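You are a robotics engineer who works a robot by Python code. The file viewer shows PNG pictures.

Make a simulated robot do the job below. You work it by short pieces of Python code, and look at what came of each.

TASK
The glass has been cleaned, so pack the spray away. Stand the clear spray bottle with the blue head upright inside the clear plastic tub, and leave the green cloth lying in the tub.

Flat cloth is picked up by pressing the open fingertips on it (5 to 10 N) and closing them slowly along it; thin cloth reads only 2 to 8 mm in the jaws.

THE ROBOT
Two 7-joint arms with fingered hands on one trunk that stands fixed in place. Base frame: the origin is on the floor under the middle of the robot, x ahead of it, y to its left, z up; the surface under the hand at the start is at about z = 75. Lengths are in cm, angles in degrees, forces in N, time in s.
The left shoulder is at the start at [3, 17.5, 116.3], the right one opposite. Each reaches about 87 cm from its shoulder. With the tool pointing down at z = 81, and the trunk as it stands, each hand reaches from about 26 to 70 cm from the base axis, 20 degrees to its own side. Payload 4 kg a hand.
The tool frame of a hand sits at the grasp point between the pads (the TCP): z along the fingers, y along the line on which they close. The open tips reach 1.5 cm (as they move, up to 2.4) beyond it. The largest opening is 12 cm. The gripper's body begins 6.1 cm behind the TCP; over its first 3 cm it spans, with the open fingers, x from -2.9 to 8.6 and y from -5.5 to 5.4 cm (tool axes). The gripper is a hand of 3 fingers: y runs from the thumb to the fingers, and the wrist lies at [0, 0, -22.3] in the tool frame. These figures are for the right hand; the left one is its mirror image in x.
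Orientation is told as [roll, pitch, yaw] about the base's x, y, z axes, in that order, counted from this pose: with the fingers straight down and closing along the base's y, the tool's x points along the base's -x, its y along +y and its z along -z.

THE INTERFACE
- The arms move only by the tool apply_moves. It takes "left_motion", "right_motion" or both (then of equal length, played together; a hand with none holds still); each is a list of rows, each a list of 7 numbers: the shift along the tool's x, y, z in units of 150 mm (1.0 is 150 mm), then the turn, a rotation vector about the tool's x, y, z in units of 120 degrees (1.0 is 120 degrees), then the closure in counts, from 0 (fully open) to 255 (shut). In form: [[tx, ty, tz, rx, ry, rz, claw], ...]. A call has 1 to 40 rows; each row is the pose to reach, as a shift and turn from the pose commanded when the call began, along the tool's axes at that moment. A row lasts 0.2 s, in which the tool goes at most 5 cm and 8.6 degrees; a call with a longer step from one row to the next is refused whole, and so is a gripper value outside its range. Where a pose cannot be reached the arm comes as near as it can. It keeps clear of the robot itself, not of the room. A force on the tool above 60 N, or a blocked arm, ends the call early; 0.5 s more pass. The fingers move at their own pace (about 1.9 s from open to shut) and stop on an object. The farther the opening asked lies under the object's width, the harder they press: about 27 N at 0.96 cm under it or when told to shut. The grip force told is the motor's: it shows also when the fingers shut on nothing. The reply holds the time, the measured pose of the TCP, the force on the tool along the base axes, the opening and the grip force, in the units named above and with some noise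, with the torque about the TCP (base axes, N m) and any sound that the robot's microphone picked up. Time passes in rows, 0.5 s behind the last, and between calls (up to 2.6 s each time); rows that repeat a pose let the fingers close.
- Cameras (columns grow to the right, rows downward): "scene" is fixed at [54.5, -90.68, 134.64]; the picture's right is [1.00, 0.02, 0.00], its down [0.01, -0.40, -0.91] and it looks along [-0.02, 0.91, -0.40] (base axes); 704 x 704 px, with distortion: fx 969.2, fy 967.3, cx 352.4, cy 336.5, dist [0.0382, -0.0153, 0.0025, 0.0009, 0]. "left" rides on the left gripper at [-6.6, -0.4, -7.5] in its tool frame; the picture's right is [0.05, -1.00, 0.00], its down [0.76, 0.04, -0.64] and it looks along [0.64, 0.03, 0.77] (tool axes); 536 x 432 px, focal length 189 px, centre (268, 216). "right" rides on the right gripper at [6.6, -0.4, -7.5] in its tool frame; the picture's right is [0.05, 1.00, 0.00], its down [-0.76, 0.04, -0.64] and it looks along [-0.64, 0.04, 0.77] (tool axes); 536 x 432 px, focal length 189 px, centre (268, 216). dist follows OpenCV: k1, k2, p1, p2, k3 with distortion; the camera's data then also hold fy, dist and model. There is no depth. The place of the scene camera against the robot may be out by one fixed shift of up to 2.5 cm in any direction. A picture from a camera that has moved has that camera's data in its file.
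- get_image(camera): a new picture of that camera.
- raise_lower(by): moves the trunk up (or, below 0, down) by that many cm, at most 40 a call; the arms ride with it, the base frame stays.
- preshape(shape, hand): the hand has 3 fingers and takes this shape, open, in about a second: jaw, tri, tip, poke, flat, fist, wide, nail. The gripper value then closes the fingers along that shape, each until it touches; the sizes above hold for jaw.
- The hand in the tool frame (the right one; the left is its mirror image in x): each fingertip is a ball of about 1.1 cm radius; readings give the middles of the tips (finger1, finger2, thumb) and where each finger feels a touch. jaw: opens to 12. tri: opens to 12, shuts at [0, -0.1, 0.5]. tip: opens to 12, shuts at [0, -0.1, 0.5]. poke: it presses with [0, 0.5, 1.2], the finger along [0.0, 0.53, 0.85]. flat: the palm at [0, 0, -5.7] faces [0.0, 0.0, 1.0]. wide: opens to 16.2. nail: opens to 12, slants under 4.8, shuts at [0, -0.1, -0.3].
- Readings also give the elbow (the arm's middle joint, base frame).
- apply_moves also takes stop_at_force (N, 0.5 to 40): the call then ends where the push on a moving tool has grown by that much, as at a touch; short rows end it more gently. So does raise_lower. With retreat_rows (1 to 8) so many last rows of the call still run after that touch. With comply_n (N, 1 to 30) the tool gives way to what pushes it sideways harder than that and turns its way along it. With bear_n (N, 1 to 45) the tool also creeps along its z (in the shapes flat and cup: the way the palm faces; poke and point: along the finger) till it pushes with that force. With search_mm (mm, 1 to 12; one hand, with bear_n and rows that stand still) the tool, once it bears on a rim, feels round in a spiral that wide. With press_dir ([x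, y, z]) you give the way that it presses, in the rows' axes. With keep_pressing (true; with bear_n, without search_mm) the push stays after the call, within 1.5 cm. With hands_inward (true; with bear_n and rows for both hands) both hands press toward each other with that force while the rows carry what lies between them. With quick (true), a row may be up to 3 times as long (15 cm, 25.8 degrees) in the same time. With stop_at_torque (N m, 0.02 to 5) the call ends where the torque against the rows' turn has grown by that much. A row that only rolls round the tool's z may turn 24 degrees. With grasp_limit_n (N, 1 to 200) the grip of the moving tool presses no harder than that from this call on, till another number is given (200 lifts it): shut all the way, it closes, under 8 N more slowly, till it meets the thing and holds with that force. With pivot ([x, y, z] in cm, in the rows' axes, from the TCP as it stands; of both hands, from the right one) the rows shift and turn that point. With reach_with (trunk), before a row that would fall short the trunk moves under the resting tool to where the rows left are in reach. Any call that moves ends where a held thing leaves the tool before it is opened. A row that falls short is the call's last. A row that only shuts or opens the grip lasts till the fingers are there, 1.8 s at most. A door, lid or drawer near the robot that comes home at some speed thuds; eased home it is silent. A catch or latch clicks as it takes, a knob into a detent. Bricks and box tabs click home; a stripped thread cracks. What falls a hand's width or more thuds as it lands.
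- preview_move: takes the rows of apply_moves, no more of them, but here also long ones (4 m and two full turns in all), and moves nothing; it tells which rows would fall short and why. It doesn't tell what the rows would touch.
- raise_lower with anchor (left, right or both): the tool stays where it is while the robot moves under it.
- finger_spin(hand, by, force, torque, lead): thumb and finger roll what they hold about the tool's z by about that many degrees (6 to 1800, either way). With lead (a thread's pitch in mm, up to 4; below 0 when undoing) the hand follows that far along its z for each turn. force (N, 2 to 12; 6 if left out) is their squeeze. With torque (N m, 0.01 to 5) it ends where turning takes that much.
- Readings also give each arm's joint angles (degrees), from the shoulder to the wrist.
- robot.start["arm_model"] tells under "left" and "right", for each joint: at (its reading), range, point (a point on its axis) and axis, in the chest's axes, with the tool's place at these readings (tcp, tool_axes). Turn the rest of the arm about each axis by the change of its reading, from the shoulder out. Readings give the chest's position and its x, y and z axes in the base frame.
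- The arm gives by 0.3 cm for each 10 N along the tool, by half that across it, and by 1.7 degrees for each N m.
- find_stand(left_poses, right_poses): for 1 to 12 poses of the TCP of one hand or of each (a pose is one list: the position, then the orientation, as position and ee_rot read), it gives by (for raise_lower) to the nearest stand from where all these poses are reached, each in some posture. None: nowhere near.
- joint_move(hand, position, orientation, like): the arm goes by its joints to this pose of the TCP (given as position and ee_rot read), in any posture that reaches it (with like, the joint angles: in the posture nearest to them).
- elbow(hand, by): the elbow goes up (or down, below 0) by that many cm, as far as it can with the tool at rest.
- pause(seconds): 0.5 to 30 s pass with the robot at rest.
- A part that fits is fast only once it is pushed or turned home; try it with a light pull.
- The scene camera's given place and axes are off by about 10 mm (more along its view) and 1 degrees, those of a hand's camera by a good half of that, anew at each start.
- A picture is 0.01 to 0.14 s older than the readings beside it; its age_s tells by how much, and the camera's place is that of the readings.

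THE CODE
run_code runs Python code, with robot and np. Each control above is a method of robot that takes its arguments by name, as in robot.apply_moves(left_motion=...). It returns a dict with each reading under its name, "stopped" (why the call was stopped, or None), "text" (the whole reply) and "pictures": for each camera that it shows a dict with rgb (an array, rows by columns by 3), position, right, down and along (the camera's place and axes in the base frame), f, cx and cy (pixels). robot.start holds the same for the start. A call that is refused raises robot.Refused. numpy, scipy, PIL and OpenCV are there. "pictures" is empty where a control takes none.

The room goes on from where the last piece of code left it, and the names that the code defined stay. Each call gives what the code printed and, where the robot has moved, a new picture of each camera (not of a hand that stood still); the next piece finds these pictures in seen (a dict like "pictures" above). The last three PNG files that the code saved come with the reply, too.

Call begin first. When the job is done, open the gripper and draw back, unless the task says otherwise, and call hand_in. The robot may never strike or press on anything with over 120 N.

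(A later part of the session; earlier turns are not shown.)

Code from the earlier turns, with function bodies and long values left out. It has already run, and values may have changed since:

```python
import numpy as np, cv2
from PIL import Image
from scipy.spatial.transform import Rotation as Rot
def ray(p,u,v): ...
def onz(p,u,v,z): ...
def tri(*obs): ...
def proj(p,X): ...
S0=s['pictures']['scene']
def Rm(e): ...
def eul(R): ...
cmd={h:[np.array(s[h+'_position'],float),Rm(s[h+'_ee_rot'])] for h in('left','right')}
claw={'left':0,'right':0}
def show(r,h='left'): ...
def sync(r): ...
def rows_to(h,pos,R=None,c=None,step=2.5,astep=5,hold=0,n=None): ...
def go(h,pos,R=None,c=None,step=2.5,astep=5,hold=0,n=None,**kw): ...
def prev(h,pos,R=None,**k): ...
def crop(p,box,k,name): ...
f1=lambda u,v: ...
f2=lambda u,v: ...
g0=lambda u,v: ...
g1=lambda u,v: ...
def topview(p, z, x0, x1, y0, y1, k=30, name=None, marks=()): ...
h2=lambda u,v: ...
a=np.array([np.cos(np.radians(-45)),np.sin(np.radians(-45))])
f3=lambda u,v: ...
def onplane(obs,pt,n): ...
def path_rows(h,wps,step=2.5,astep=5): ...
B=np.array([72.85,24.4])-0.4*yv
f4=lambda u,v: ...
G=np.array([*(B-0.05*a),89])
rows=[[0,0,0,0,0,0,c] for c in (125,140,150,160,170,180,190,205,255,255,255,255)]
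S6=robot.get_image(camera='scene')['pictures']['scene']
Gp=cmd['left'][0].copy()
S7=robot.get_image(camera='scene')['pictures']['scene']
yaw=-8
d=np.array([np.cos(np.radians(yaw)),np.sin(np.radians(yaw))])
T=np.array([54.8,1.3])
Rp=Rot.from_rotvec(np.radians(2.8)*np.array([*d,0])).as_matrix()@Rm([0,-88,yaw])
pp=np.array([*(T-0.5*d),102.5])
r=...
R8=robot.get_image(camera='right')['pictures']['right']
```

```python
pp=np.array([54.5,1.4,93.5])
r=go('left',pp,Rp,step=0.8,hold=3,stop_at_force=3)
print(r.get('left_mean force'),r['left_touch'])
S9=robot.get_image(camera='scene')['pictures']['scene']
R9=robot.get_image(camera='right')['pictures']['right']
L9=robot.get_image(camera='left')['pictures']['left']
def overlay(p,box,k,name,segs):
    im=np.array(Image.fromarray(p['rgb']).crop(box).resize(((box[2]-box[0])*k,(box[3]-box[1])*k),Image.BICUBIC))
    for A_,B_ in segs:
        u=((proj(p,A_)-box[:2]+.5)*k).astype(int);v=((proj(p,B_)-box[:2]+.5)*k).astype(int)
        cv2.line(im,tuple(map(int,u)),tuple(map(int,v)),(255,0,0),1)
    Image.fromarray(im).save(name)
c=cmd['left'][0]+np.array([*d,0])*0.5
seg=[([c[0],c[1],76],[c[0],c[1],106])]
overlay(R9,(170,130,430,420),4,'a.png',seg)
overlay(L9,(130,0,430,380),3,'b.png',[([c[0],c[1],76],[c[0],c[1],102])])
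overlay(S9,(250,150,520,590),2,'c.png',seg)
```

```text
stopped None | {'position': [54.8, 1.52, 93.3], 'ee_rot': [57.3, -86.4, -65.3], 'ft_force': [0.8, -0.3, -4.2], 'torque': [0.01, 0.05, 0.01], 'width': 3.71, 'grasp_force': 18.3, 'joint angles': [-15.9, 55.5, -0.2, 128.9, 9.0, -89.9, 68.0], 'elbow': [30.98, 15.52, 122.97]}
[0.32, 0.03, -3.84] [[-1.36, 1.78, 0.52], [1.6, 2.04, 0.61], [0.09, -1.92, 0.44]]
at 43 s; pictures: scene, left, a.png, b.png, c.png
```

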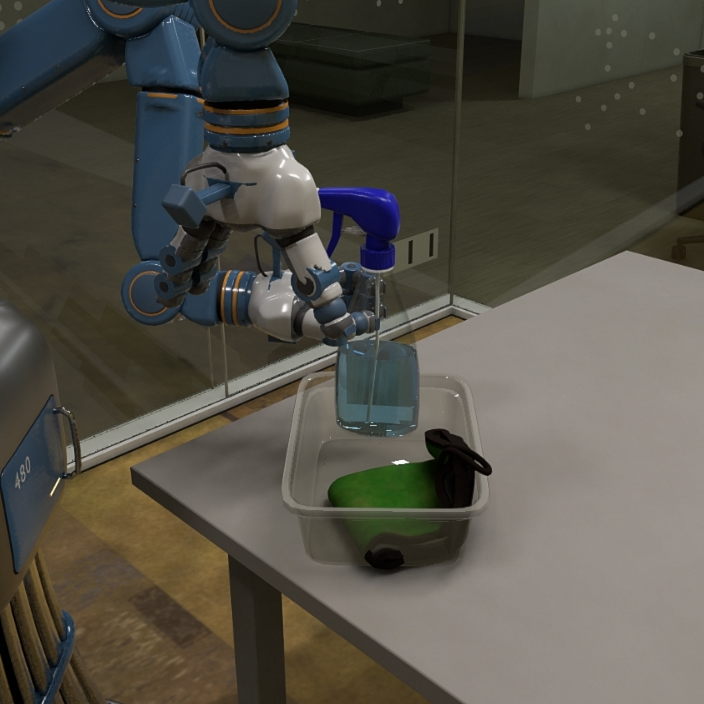

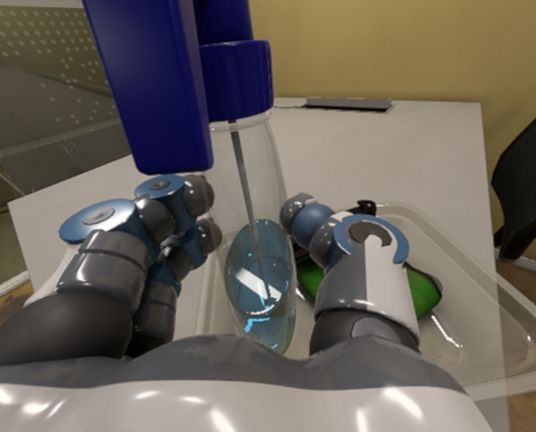

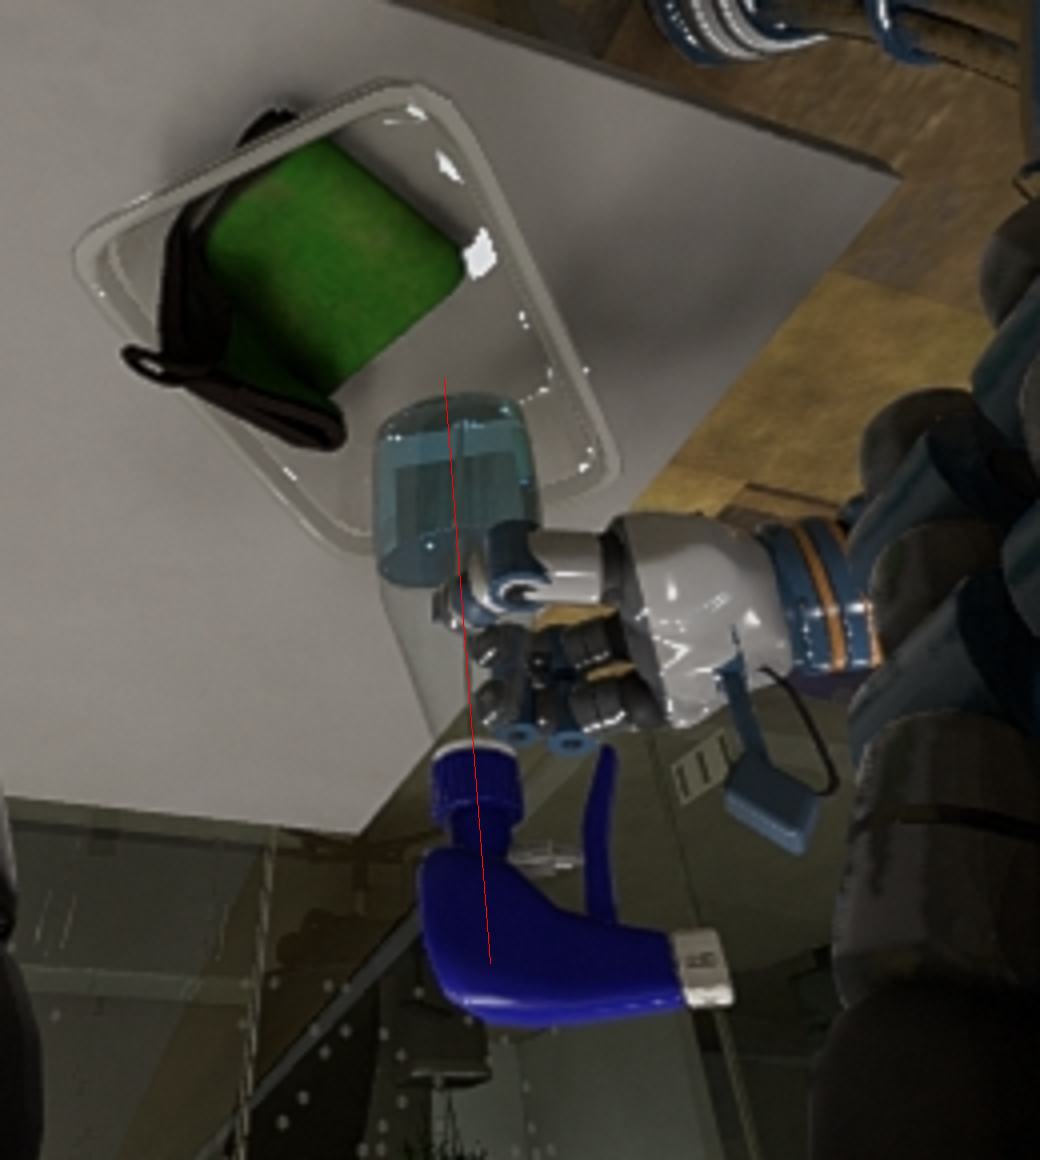

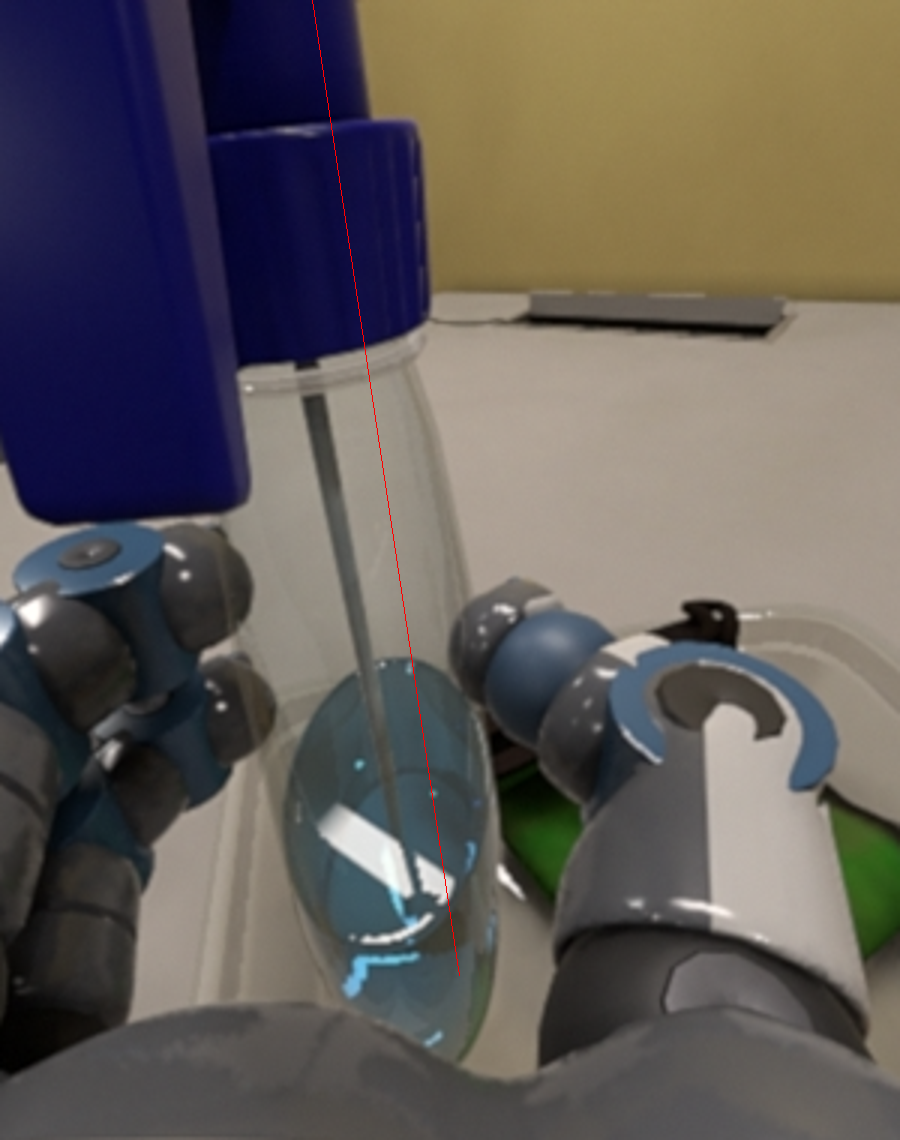

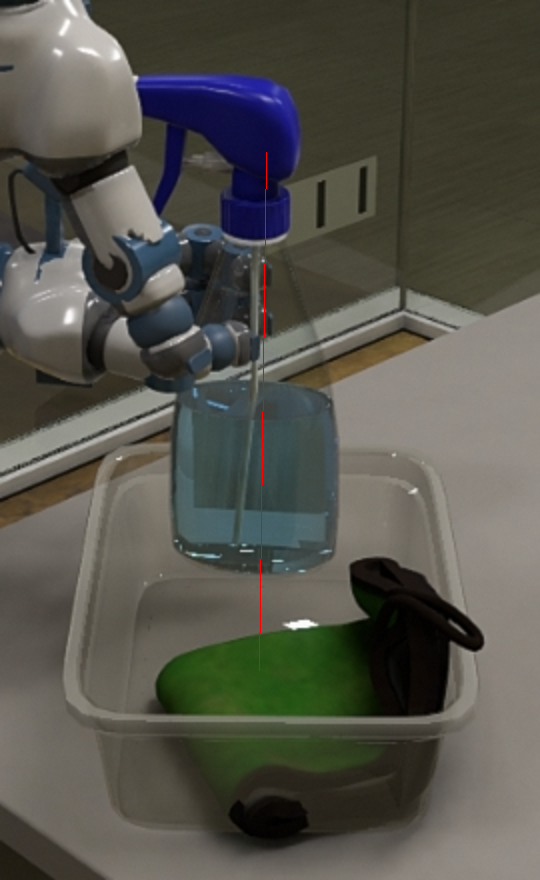

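```python
r=go('left',[54.6,1.45,90.6],Rp,step=0.6,hold=1,stop_at_force=2.5)
if not r['stopped']:
    p0=cmd['left'][0]
    r=go('left',[p0[0],p0[1],88.6],Rp,step=0.12,hold=1,stop_at_force=2.5)
r=robot.pause(seconds=1);sync(r);show(r);print(r.get('left_mean force'),r['left_touch'])
S10=robot.get_image(camera='scene')['pictures']['scene']
R10=robot.get_image(camera='right')['pictures']['right']
crop(R10,(170,130,430,420),4,'a.png');crop(S10,(220,200,520,590),3,'b.png')
```

```text
stopped None | {'position': [54.5, 1.36, 90.77], 'ee_rot': [57.7, -86.5, -65.6], 'ft_force': [0.6, 0.5, -3.6], 'torque': [0.0, -0.01, 0.01], 'width': 3.71, 'grasp_force': 18.4, 'joint angles': [-15.1, 60.1, -0.7, 127.1, 7.9, -92.7, 68.7], 'elbow': [32.64, 14.73, 120.67]}
stopped stopped in row 12 (left hand): the force on the tool changed by as much as was asked; the commanded pose now lies on the row's line, as far along as the tool got | {'position': [54.52, 1.33, 89.73], 'ee_rot': [57.9, -86.6, -65.8], 'ft_force': [-0.4, 0.0, -1.9], 'torque': [-0.01, 0.03, 0.01], 'width': 3.73, 'grasp_force': 18.1, 'joint angles': [-14.6, 62.0, -0.9, 126.1, 7.4, -93.6, 69.0], 'elbow': [33.11, 14.34, 119.6]}
stopped None | {'position': [54.52, 1.33, 89.74], 'ee_rot': [57.9, -86.5, -65.8], 'ft_force': [-0.1, 0.1, -2.2], 'torque': [0.01, 0.01, -0.03], 'width': 3.73, 'grasp_force': 18.0, 'joint angles': [-14.6, 62.0, -0.9, 126.1, 7.4, -93.6, 69.0], 'elbow': [33.11, 14.34, 119.6]}
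[-0.42, -0.02, -2.5] [[-1.5, 1.82, 0.53], [1.58, 2.16, 0.48], [0.11, -2.02, 0.37]]
at 49 s; pictures: scene, left, a.png, b.png
```

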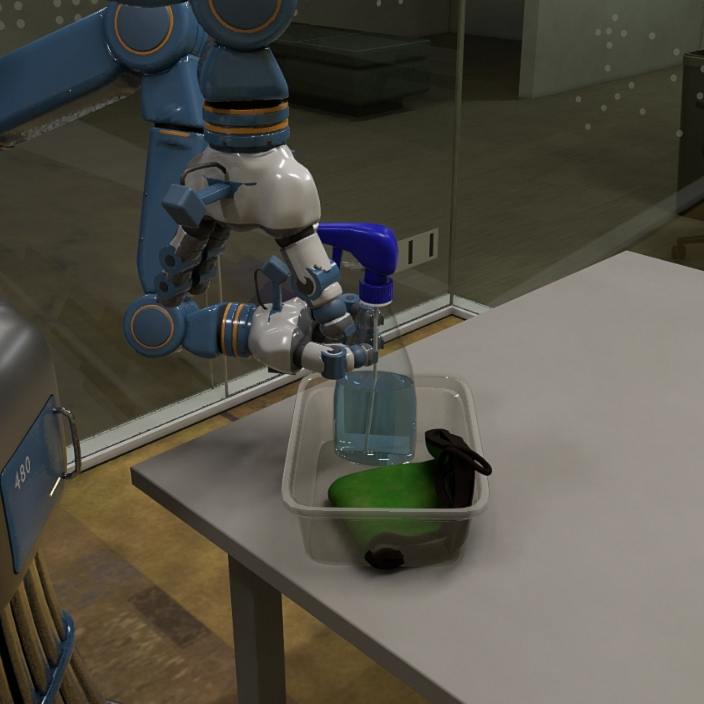

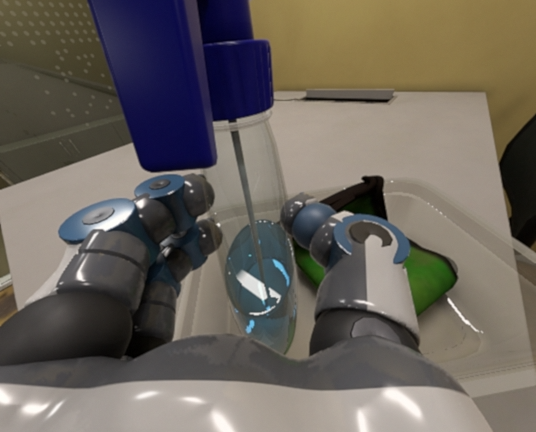

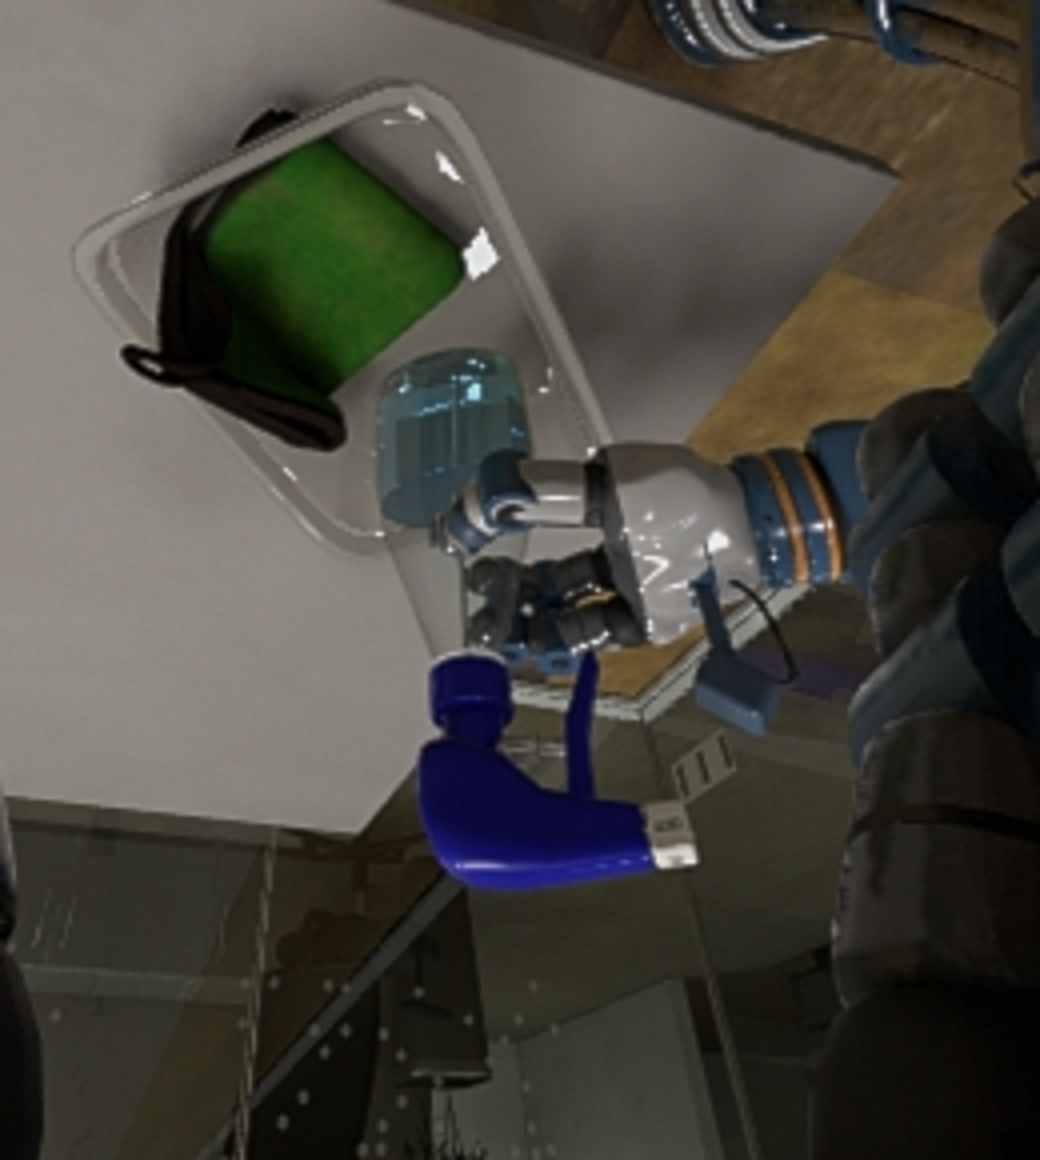

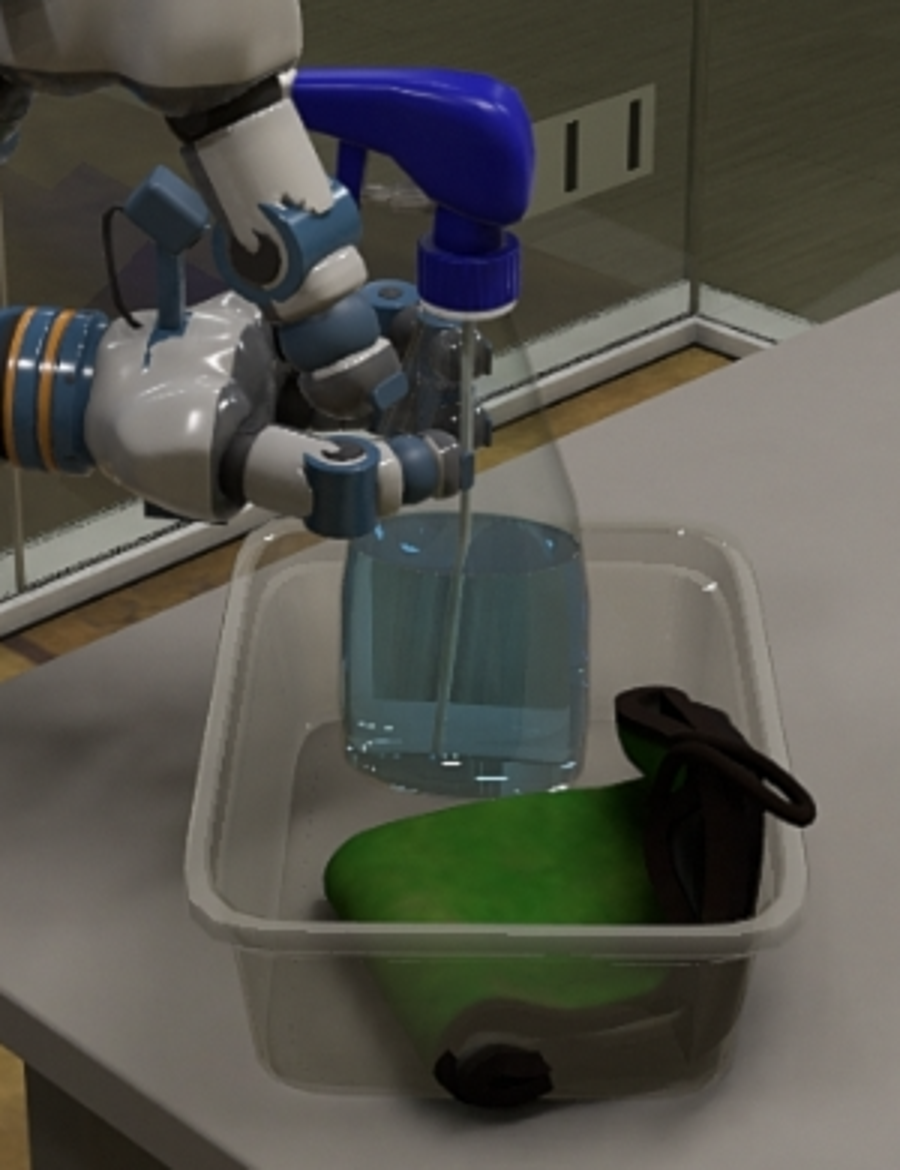

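```python
for i in range(5):
    v=cmd['left'][1].T@np.array([0,0,-0.1])/15
    r=robot.apply_moves(left_motion=[[*map(float,v),0,0,0,255]]*5);sync(r)
    print(r['left_position'],r.get('left_mean force'),r['left_torque'],r['left_touch'])
    if r['left_mean force'][2]>-0.6: break
```

```text
[54.52, 1.33, 89.71] [-0.59, 0.29, -0.04] [-0.01, 0.04, 0.03] [[-1.45, 1.76, 0.49], [1.65, 2.1, 0.51], [0.08, -2.03, 0.41]]
at 50 s; pictures: scene
```

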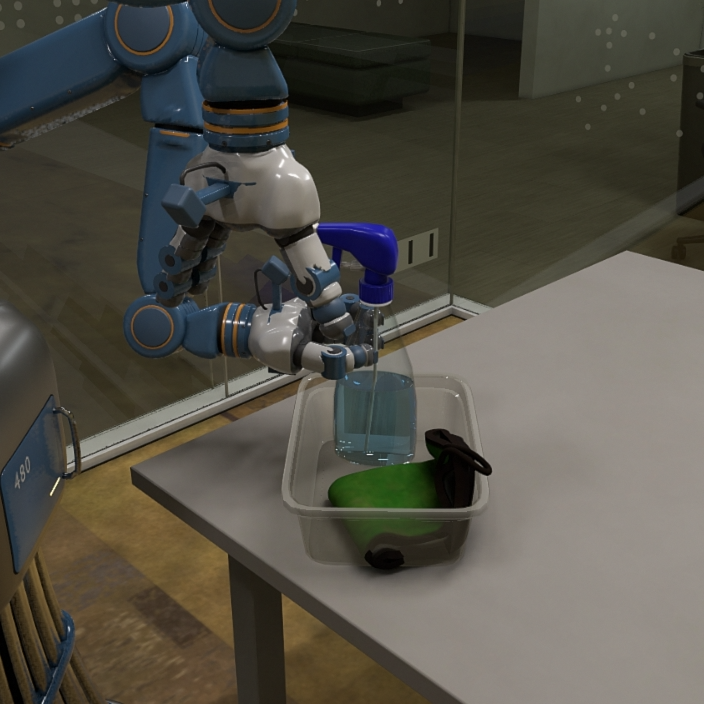

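```python
rows=[[0,0,0,0,0,0,c] for c in (190,180,174,168,162,156,150,140,125,105,80,55,30,0,0,0,0)]
r=robot.apply_moves(left_motion=rows);sync(r);claw['left']=0;show(r);print(r.get('left_touch'),r.get('left_mean force'))
print([l for l in r['text'].split('\n') if 'sound' in l or 'hear' in l])
yaw2=-8
for back,side,up in((9,0,1),(11,0,1)):
    prev('left',cmd['left'][0]-back*np.array([*d,0])+[0,side,up],step=1.5)
```

```text
stopped None | {'position': [54.54, 1.34, 89.69], 'ee_rot': [58.8, -86.6, -66.6], 'ft_force': [0.1, -0.3, -0.3], 'torque': [0.0, -0.03, 0.02], 'width': 11.96, 'grasp_force': 0.0, 'joint angles': [-14.6, 62.1, -0.9, 126.0, 7.3, -93.7, 69.0], 'elbow': [33.23, 14.36, 119.73]}
None [-0.2, -0.03, -0.11]
[]
every row is in reach
left fingertips at the last pose, as now bent (base frame): [[47.1, 9.4, 92.3], [47.0, 9.6, 89.3], [44.9, -4.4, 90.2]]
every row is in reach
left fingertips at the last pose, as now bent (base frame): [[45.1, 9.7, 92.3], [45.0, 9.9, 89.3], [42.9, -4.1, 90.2]]
at 57 s; pictures: scene, left
```

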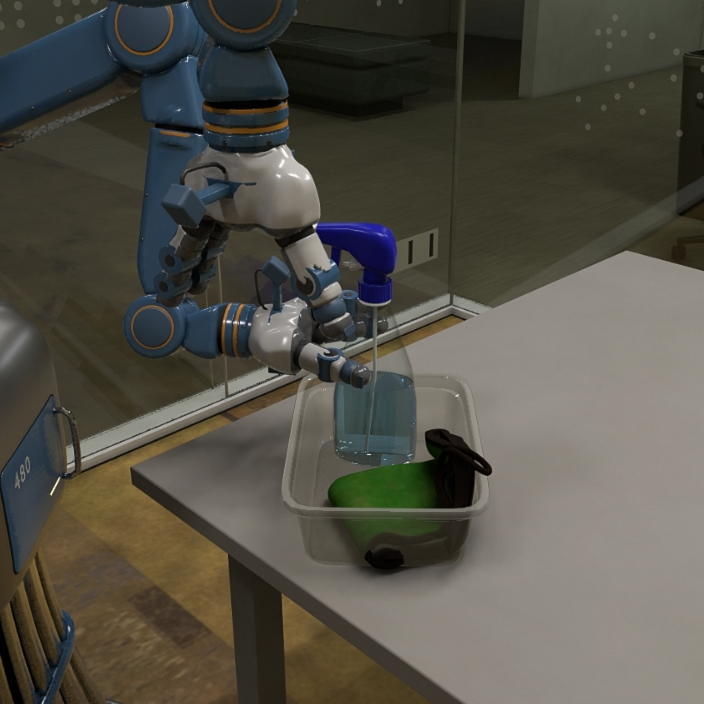

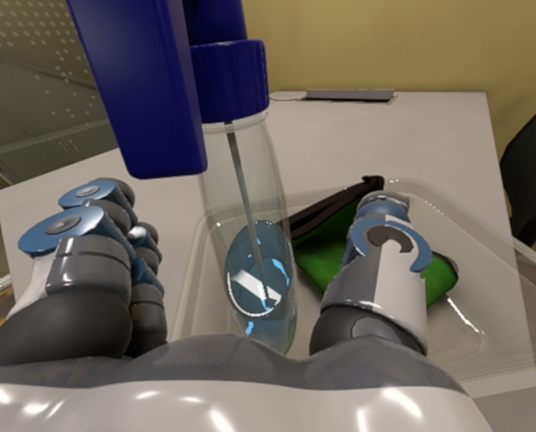

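```python
p0=cmd['left'][0]
wps=[(p0-4*np.array([*d,0])+[0,0,0.4],eul(Rp)),([46,4.5,91.5],[0,-85,-33])]
rows=path_rows('left',wps,step=1.0,astep=3)
pv=robot.preview_move(left_motion=rows);print(pv['text'])
if 'every row is in reach' in pv['text']:
    r=robot.apply_moves(left_motion=rows,stop_at_force=4);sync(r);show(r)
    if not r['stopped']:
        r=go('left',[44,20,96],[0,-80,-33],step=1.5,stop_at_force=5)
```

```text
every row is in reach
left fingertips at the last pose, as now bent (base frame): [[50.3, 10.1, 92.7], [50.1, 10.2, 89.7], [42.3, -1.6, 91.3]]
stopped None | {'position': [45.94, 4.39, 91.34], 'ee_rot': [-5.2, -84.8, -27.9], 'ft_force': [-0.3, 0.1, -0.1], 'torque': [0.04, 0.02, -0.01], 'width': 11.97, 'grasp_force': 0.1, 'joint angles': [-9.3, 50.6, -16.6, 143.1, -33.1, -91.8, 77.2], 'elbow': [30.67, 20.44, 123.97]}
stopped None | {'position': [43.95, 20.16, 95.99], 'ee_rot': [-0.3, -80.1, -32.7], 'ft_force': [0.1, -0.1, 0.2], 'torque': [0.01, 0.01, -0.03], 'width': 11.96, 'grasp_force': 0.1, 'joint angles': [1.6, 29.6, -36.7, 142.5, -66.1, -79.8, 91.9], 'elbow': [21.73, 29.5, 130.74]}
at 68 s; pictures: scene, left
```

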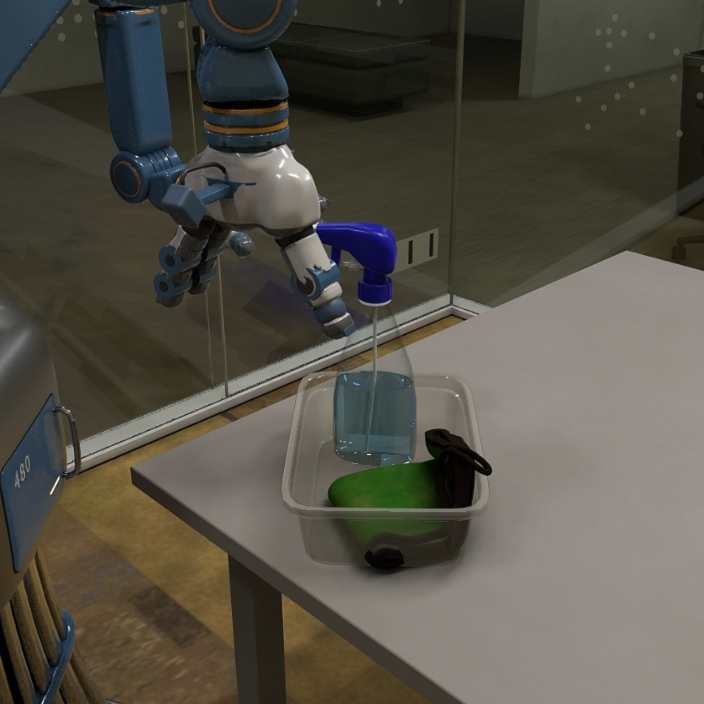

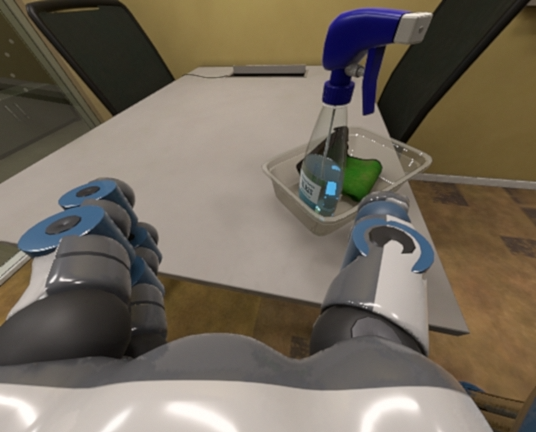

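```python
r=robot.raise_lower(by=11);sync(r);show(r);show(r,'right')
r=robot.pause(seconds=3);sync(r)
Sf=robot.get_image(camera='scene')['pictures']['scene']
Rf=robot.get_image(camera='right')['pictures']['right']
crop(Sf,(250,200,520,590),3,'a.png');crop(Rf,(190,115,350,335),5,'b.png')
A=Image.fromarray(S0['rgb']).crop((260,360,520,590)).resize((520,460));Bm=Image.fromarray(Sf['rgb']).crop((260,360,520,590)).resize((520,460))
o=Image.new('RGB',(1040,460));o.paste(A,(0,0));o.paste(Bm,(520,0));o.save('c.png')
```

```text
stopped None | {'position': [44.0, 20.25, 107.0], 'ee_rot': [-0.4, -80.1, -32.6], 'ft_force': [0.2, 0.1, 0.4], 'torque': [-0.01, -0.02, 0.0], 'width': 11.96, 'grasp_force': 0.0, 'joint angles': [0.5, 29.5, -37.9, 142.6, -66.1, -80.0, 92.3], 'elbow': [21.94, 29.24, 141.34]}
stopped None | {'position': [46.34, -23.67, 115.7], 'ee_rot': [0.0, 0.1, 59.8], 'ft_force': [-0.6, 0.0, 0.2], 'torque': [0.0, -0.04, 0.0], 'width': 11.99, 'grasp_force': 0.1, 'joint angles': [7.2, 17.8, 11.8, 94.4, -25.0, 71.5, -137.0], 'elbow': [16.52, -28.71, 144.92]}
at 73 s; pictures: scene, right, left, a.png, b.png, c.png
```

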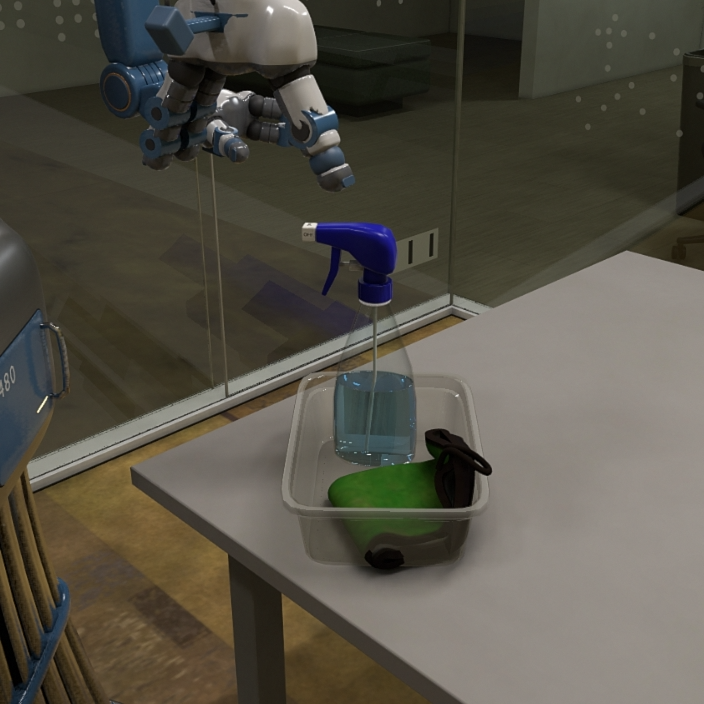

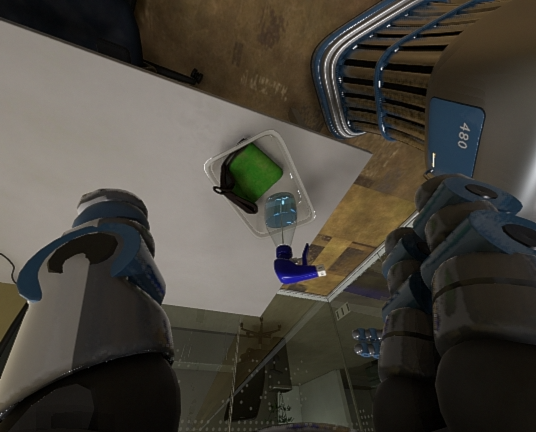

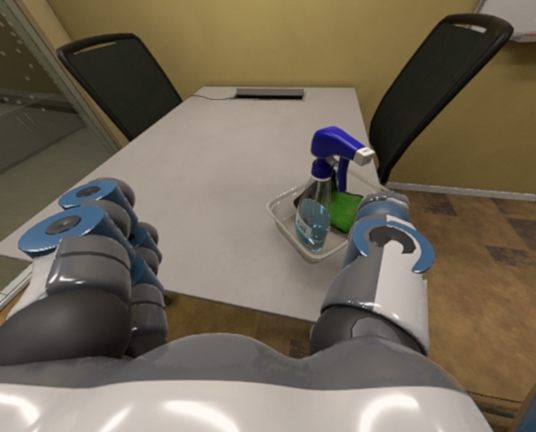

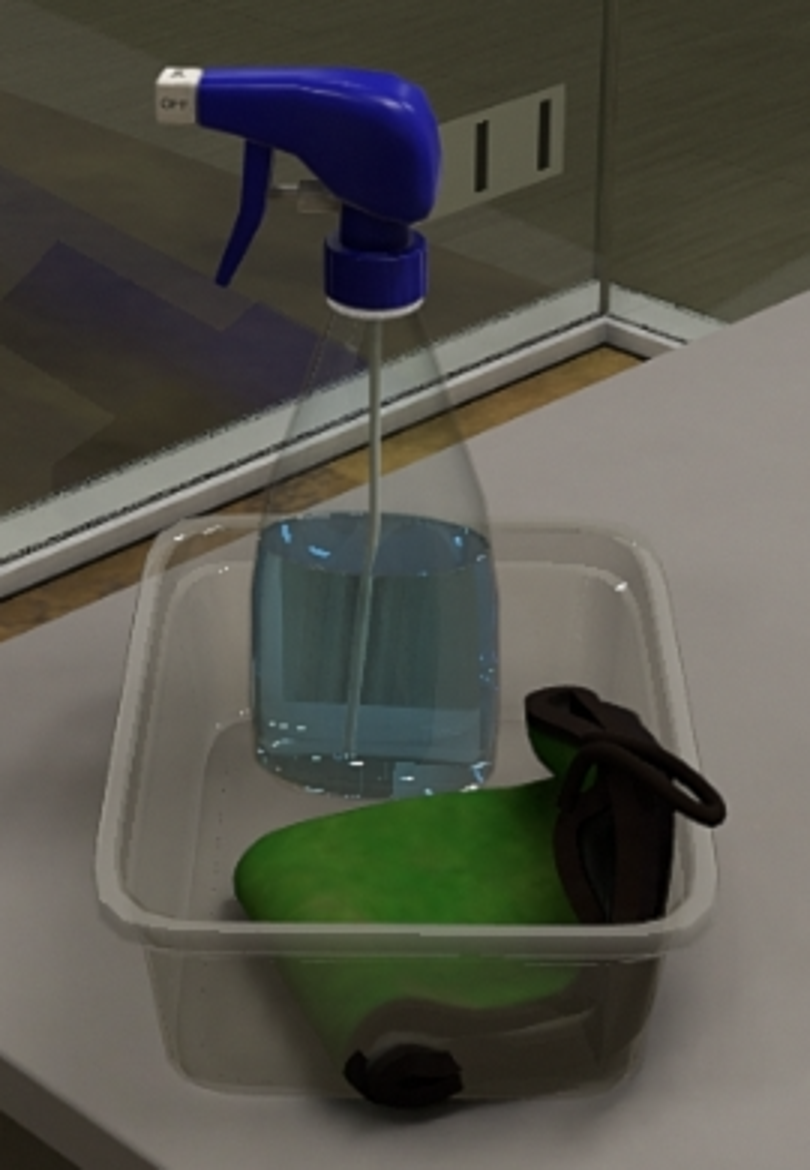

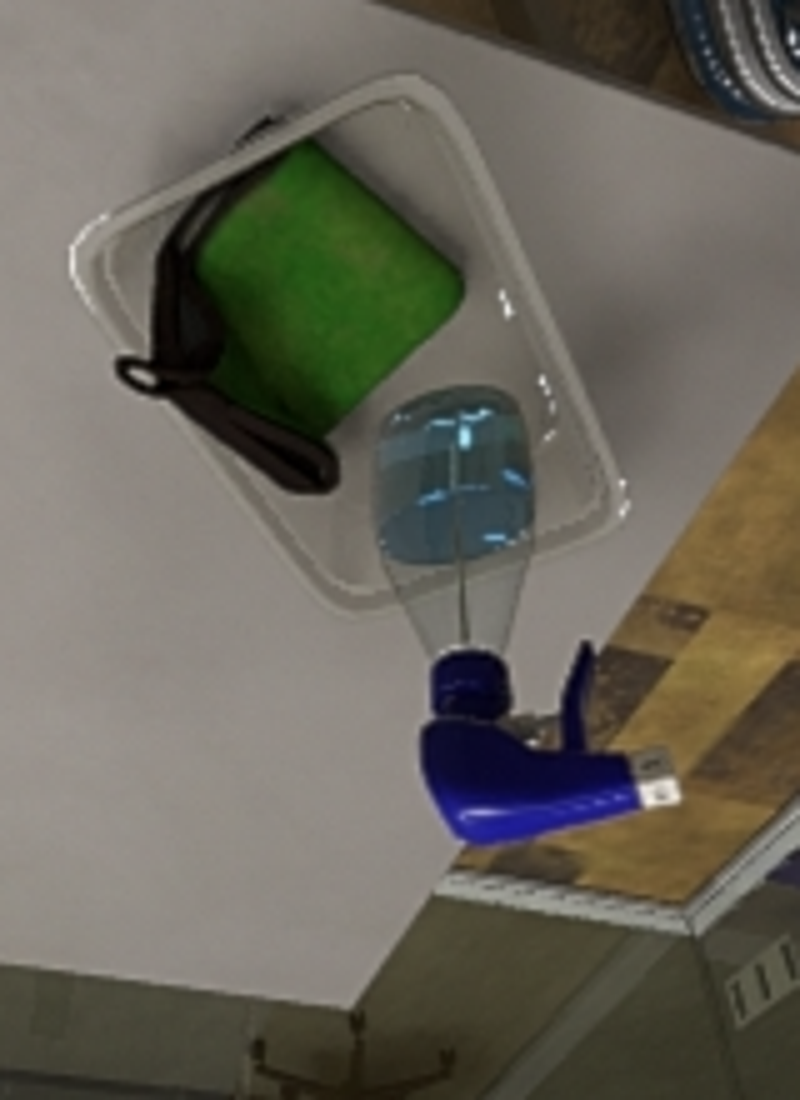

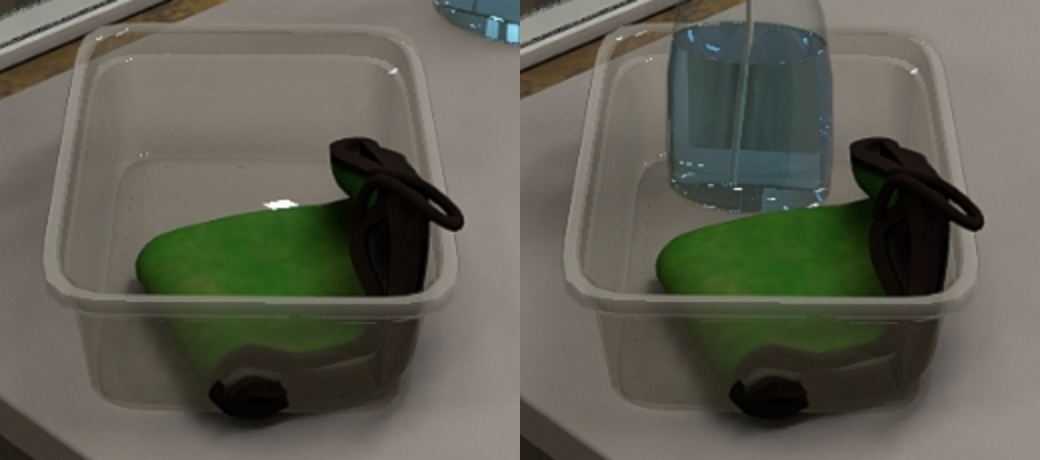

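Request:
hand_in()

```text
Handed in.
```

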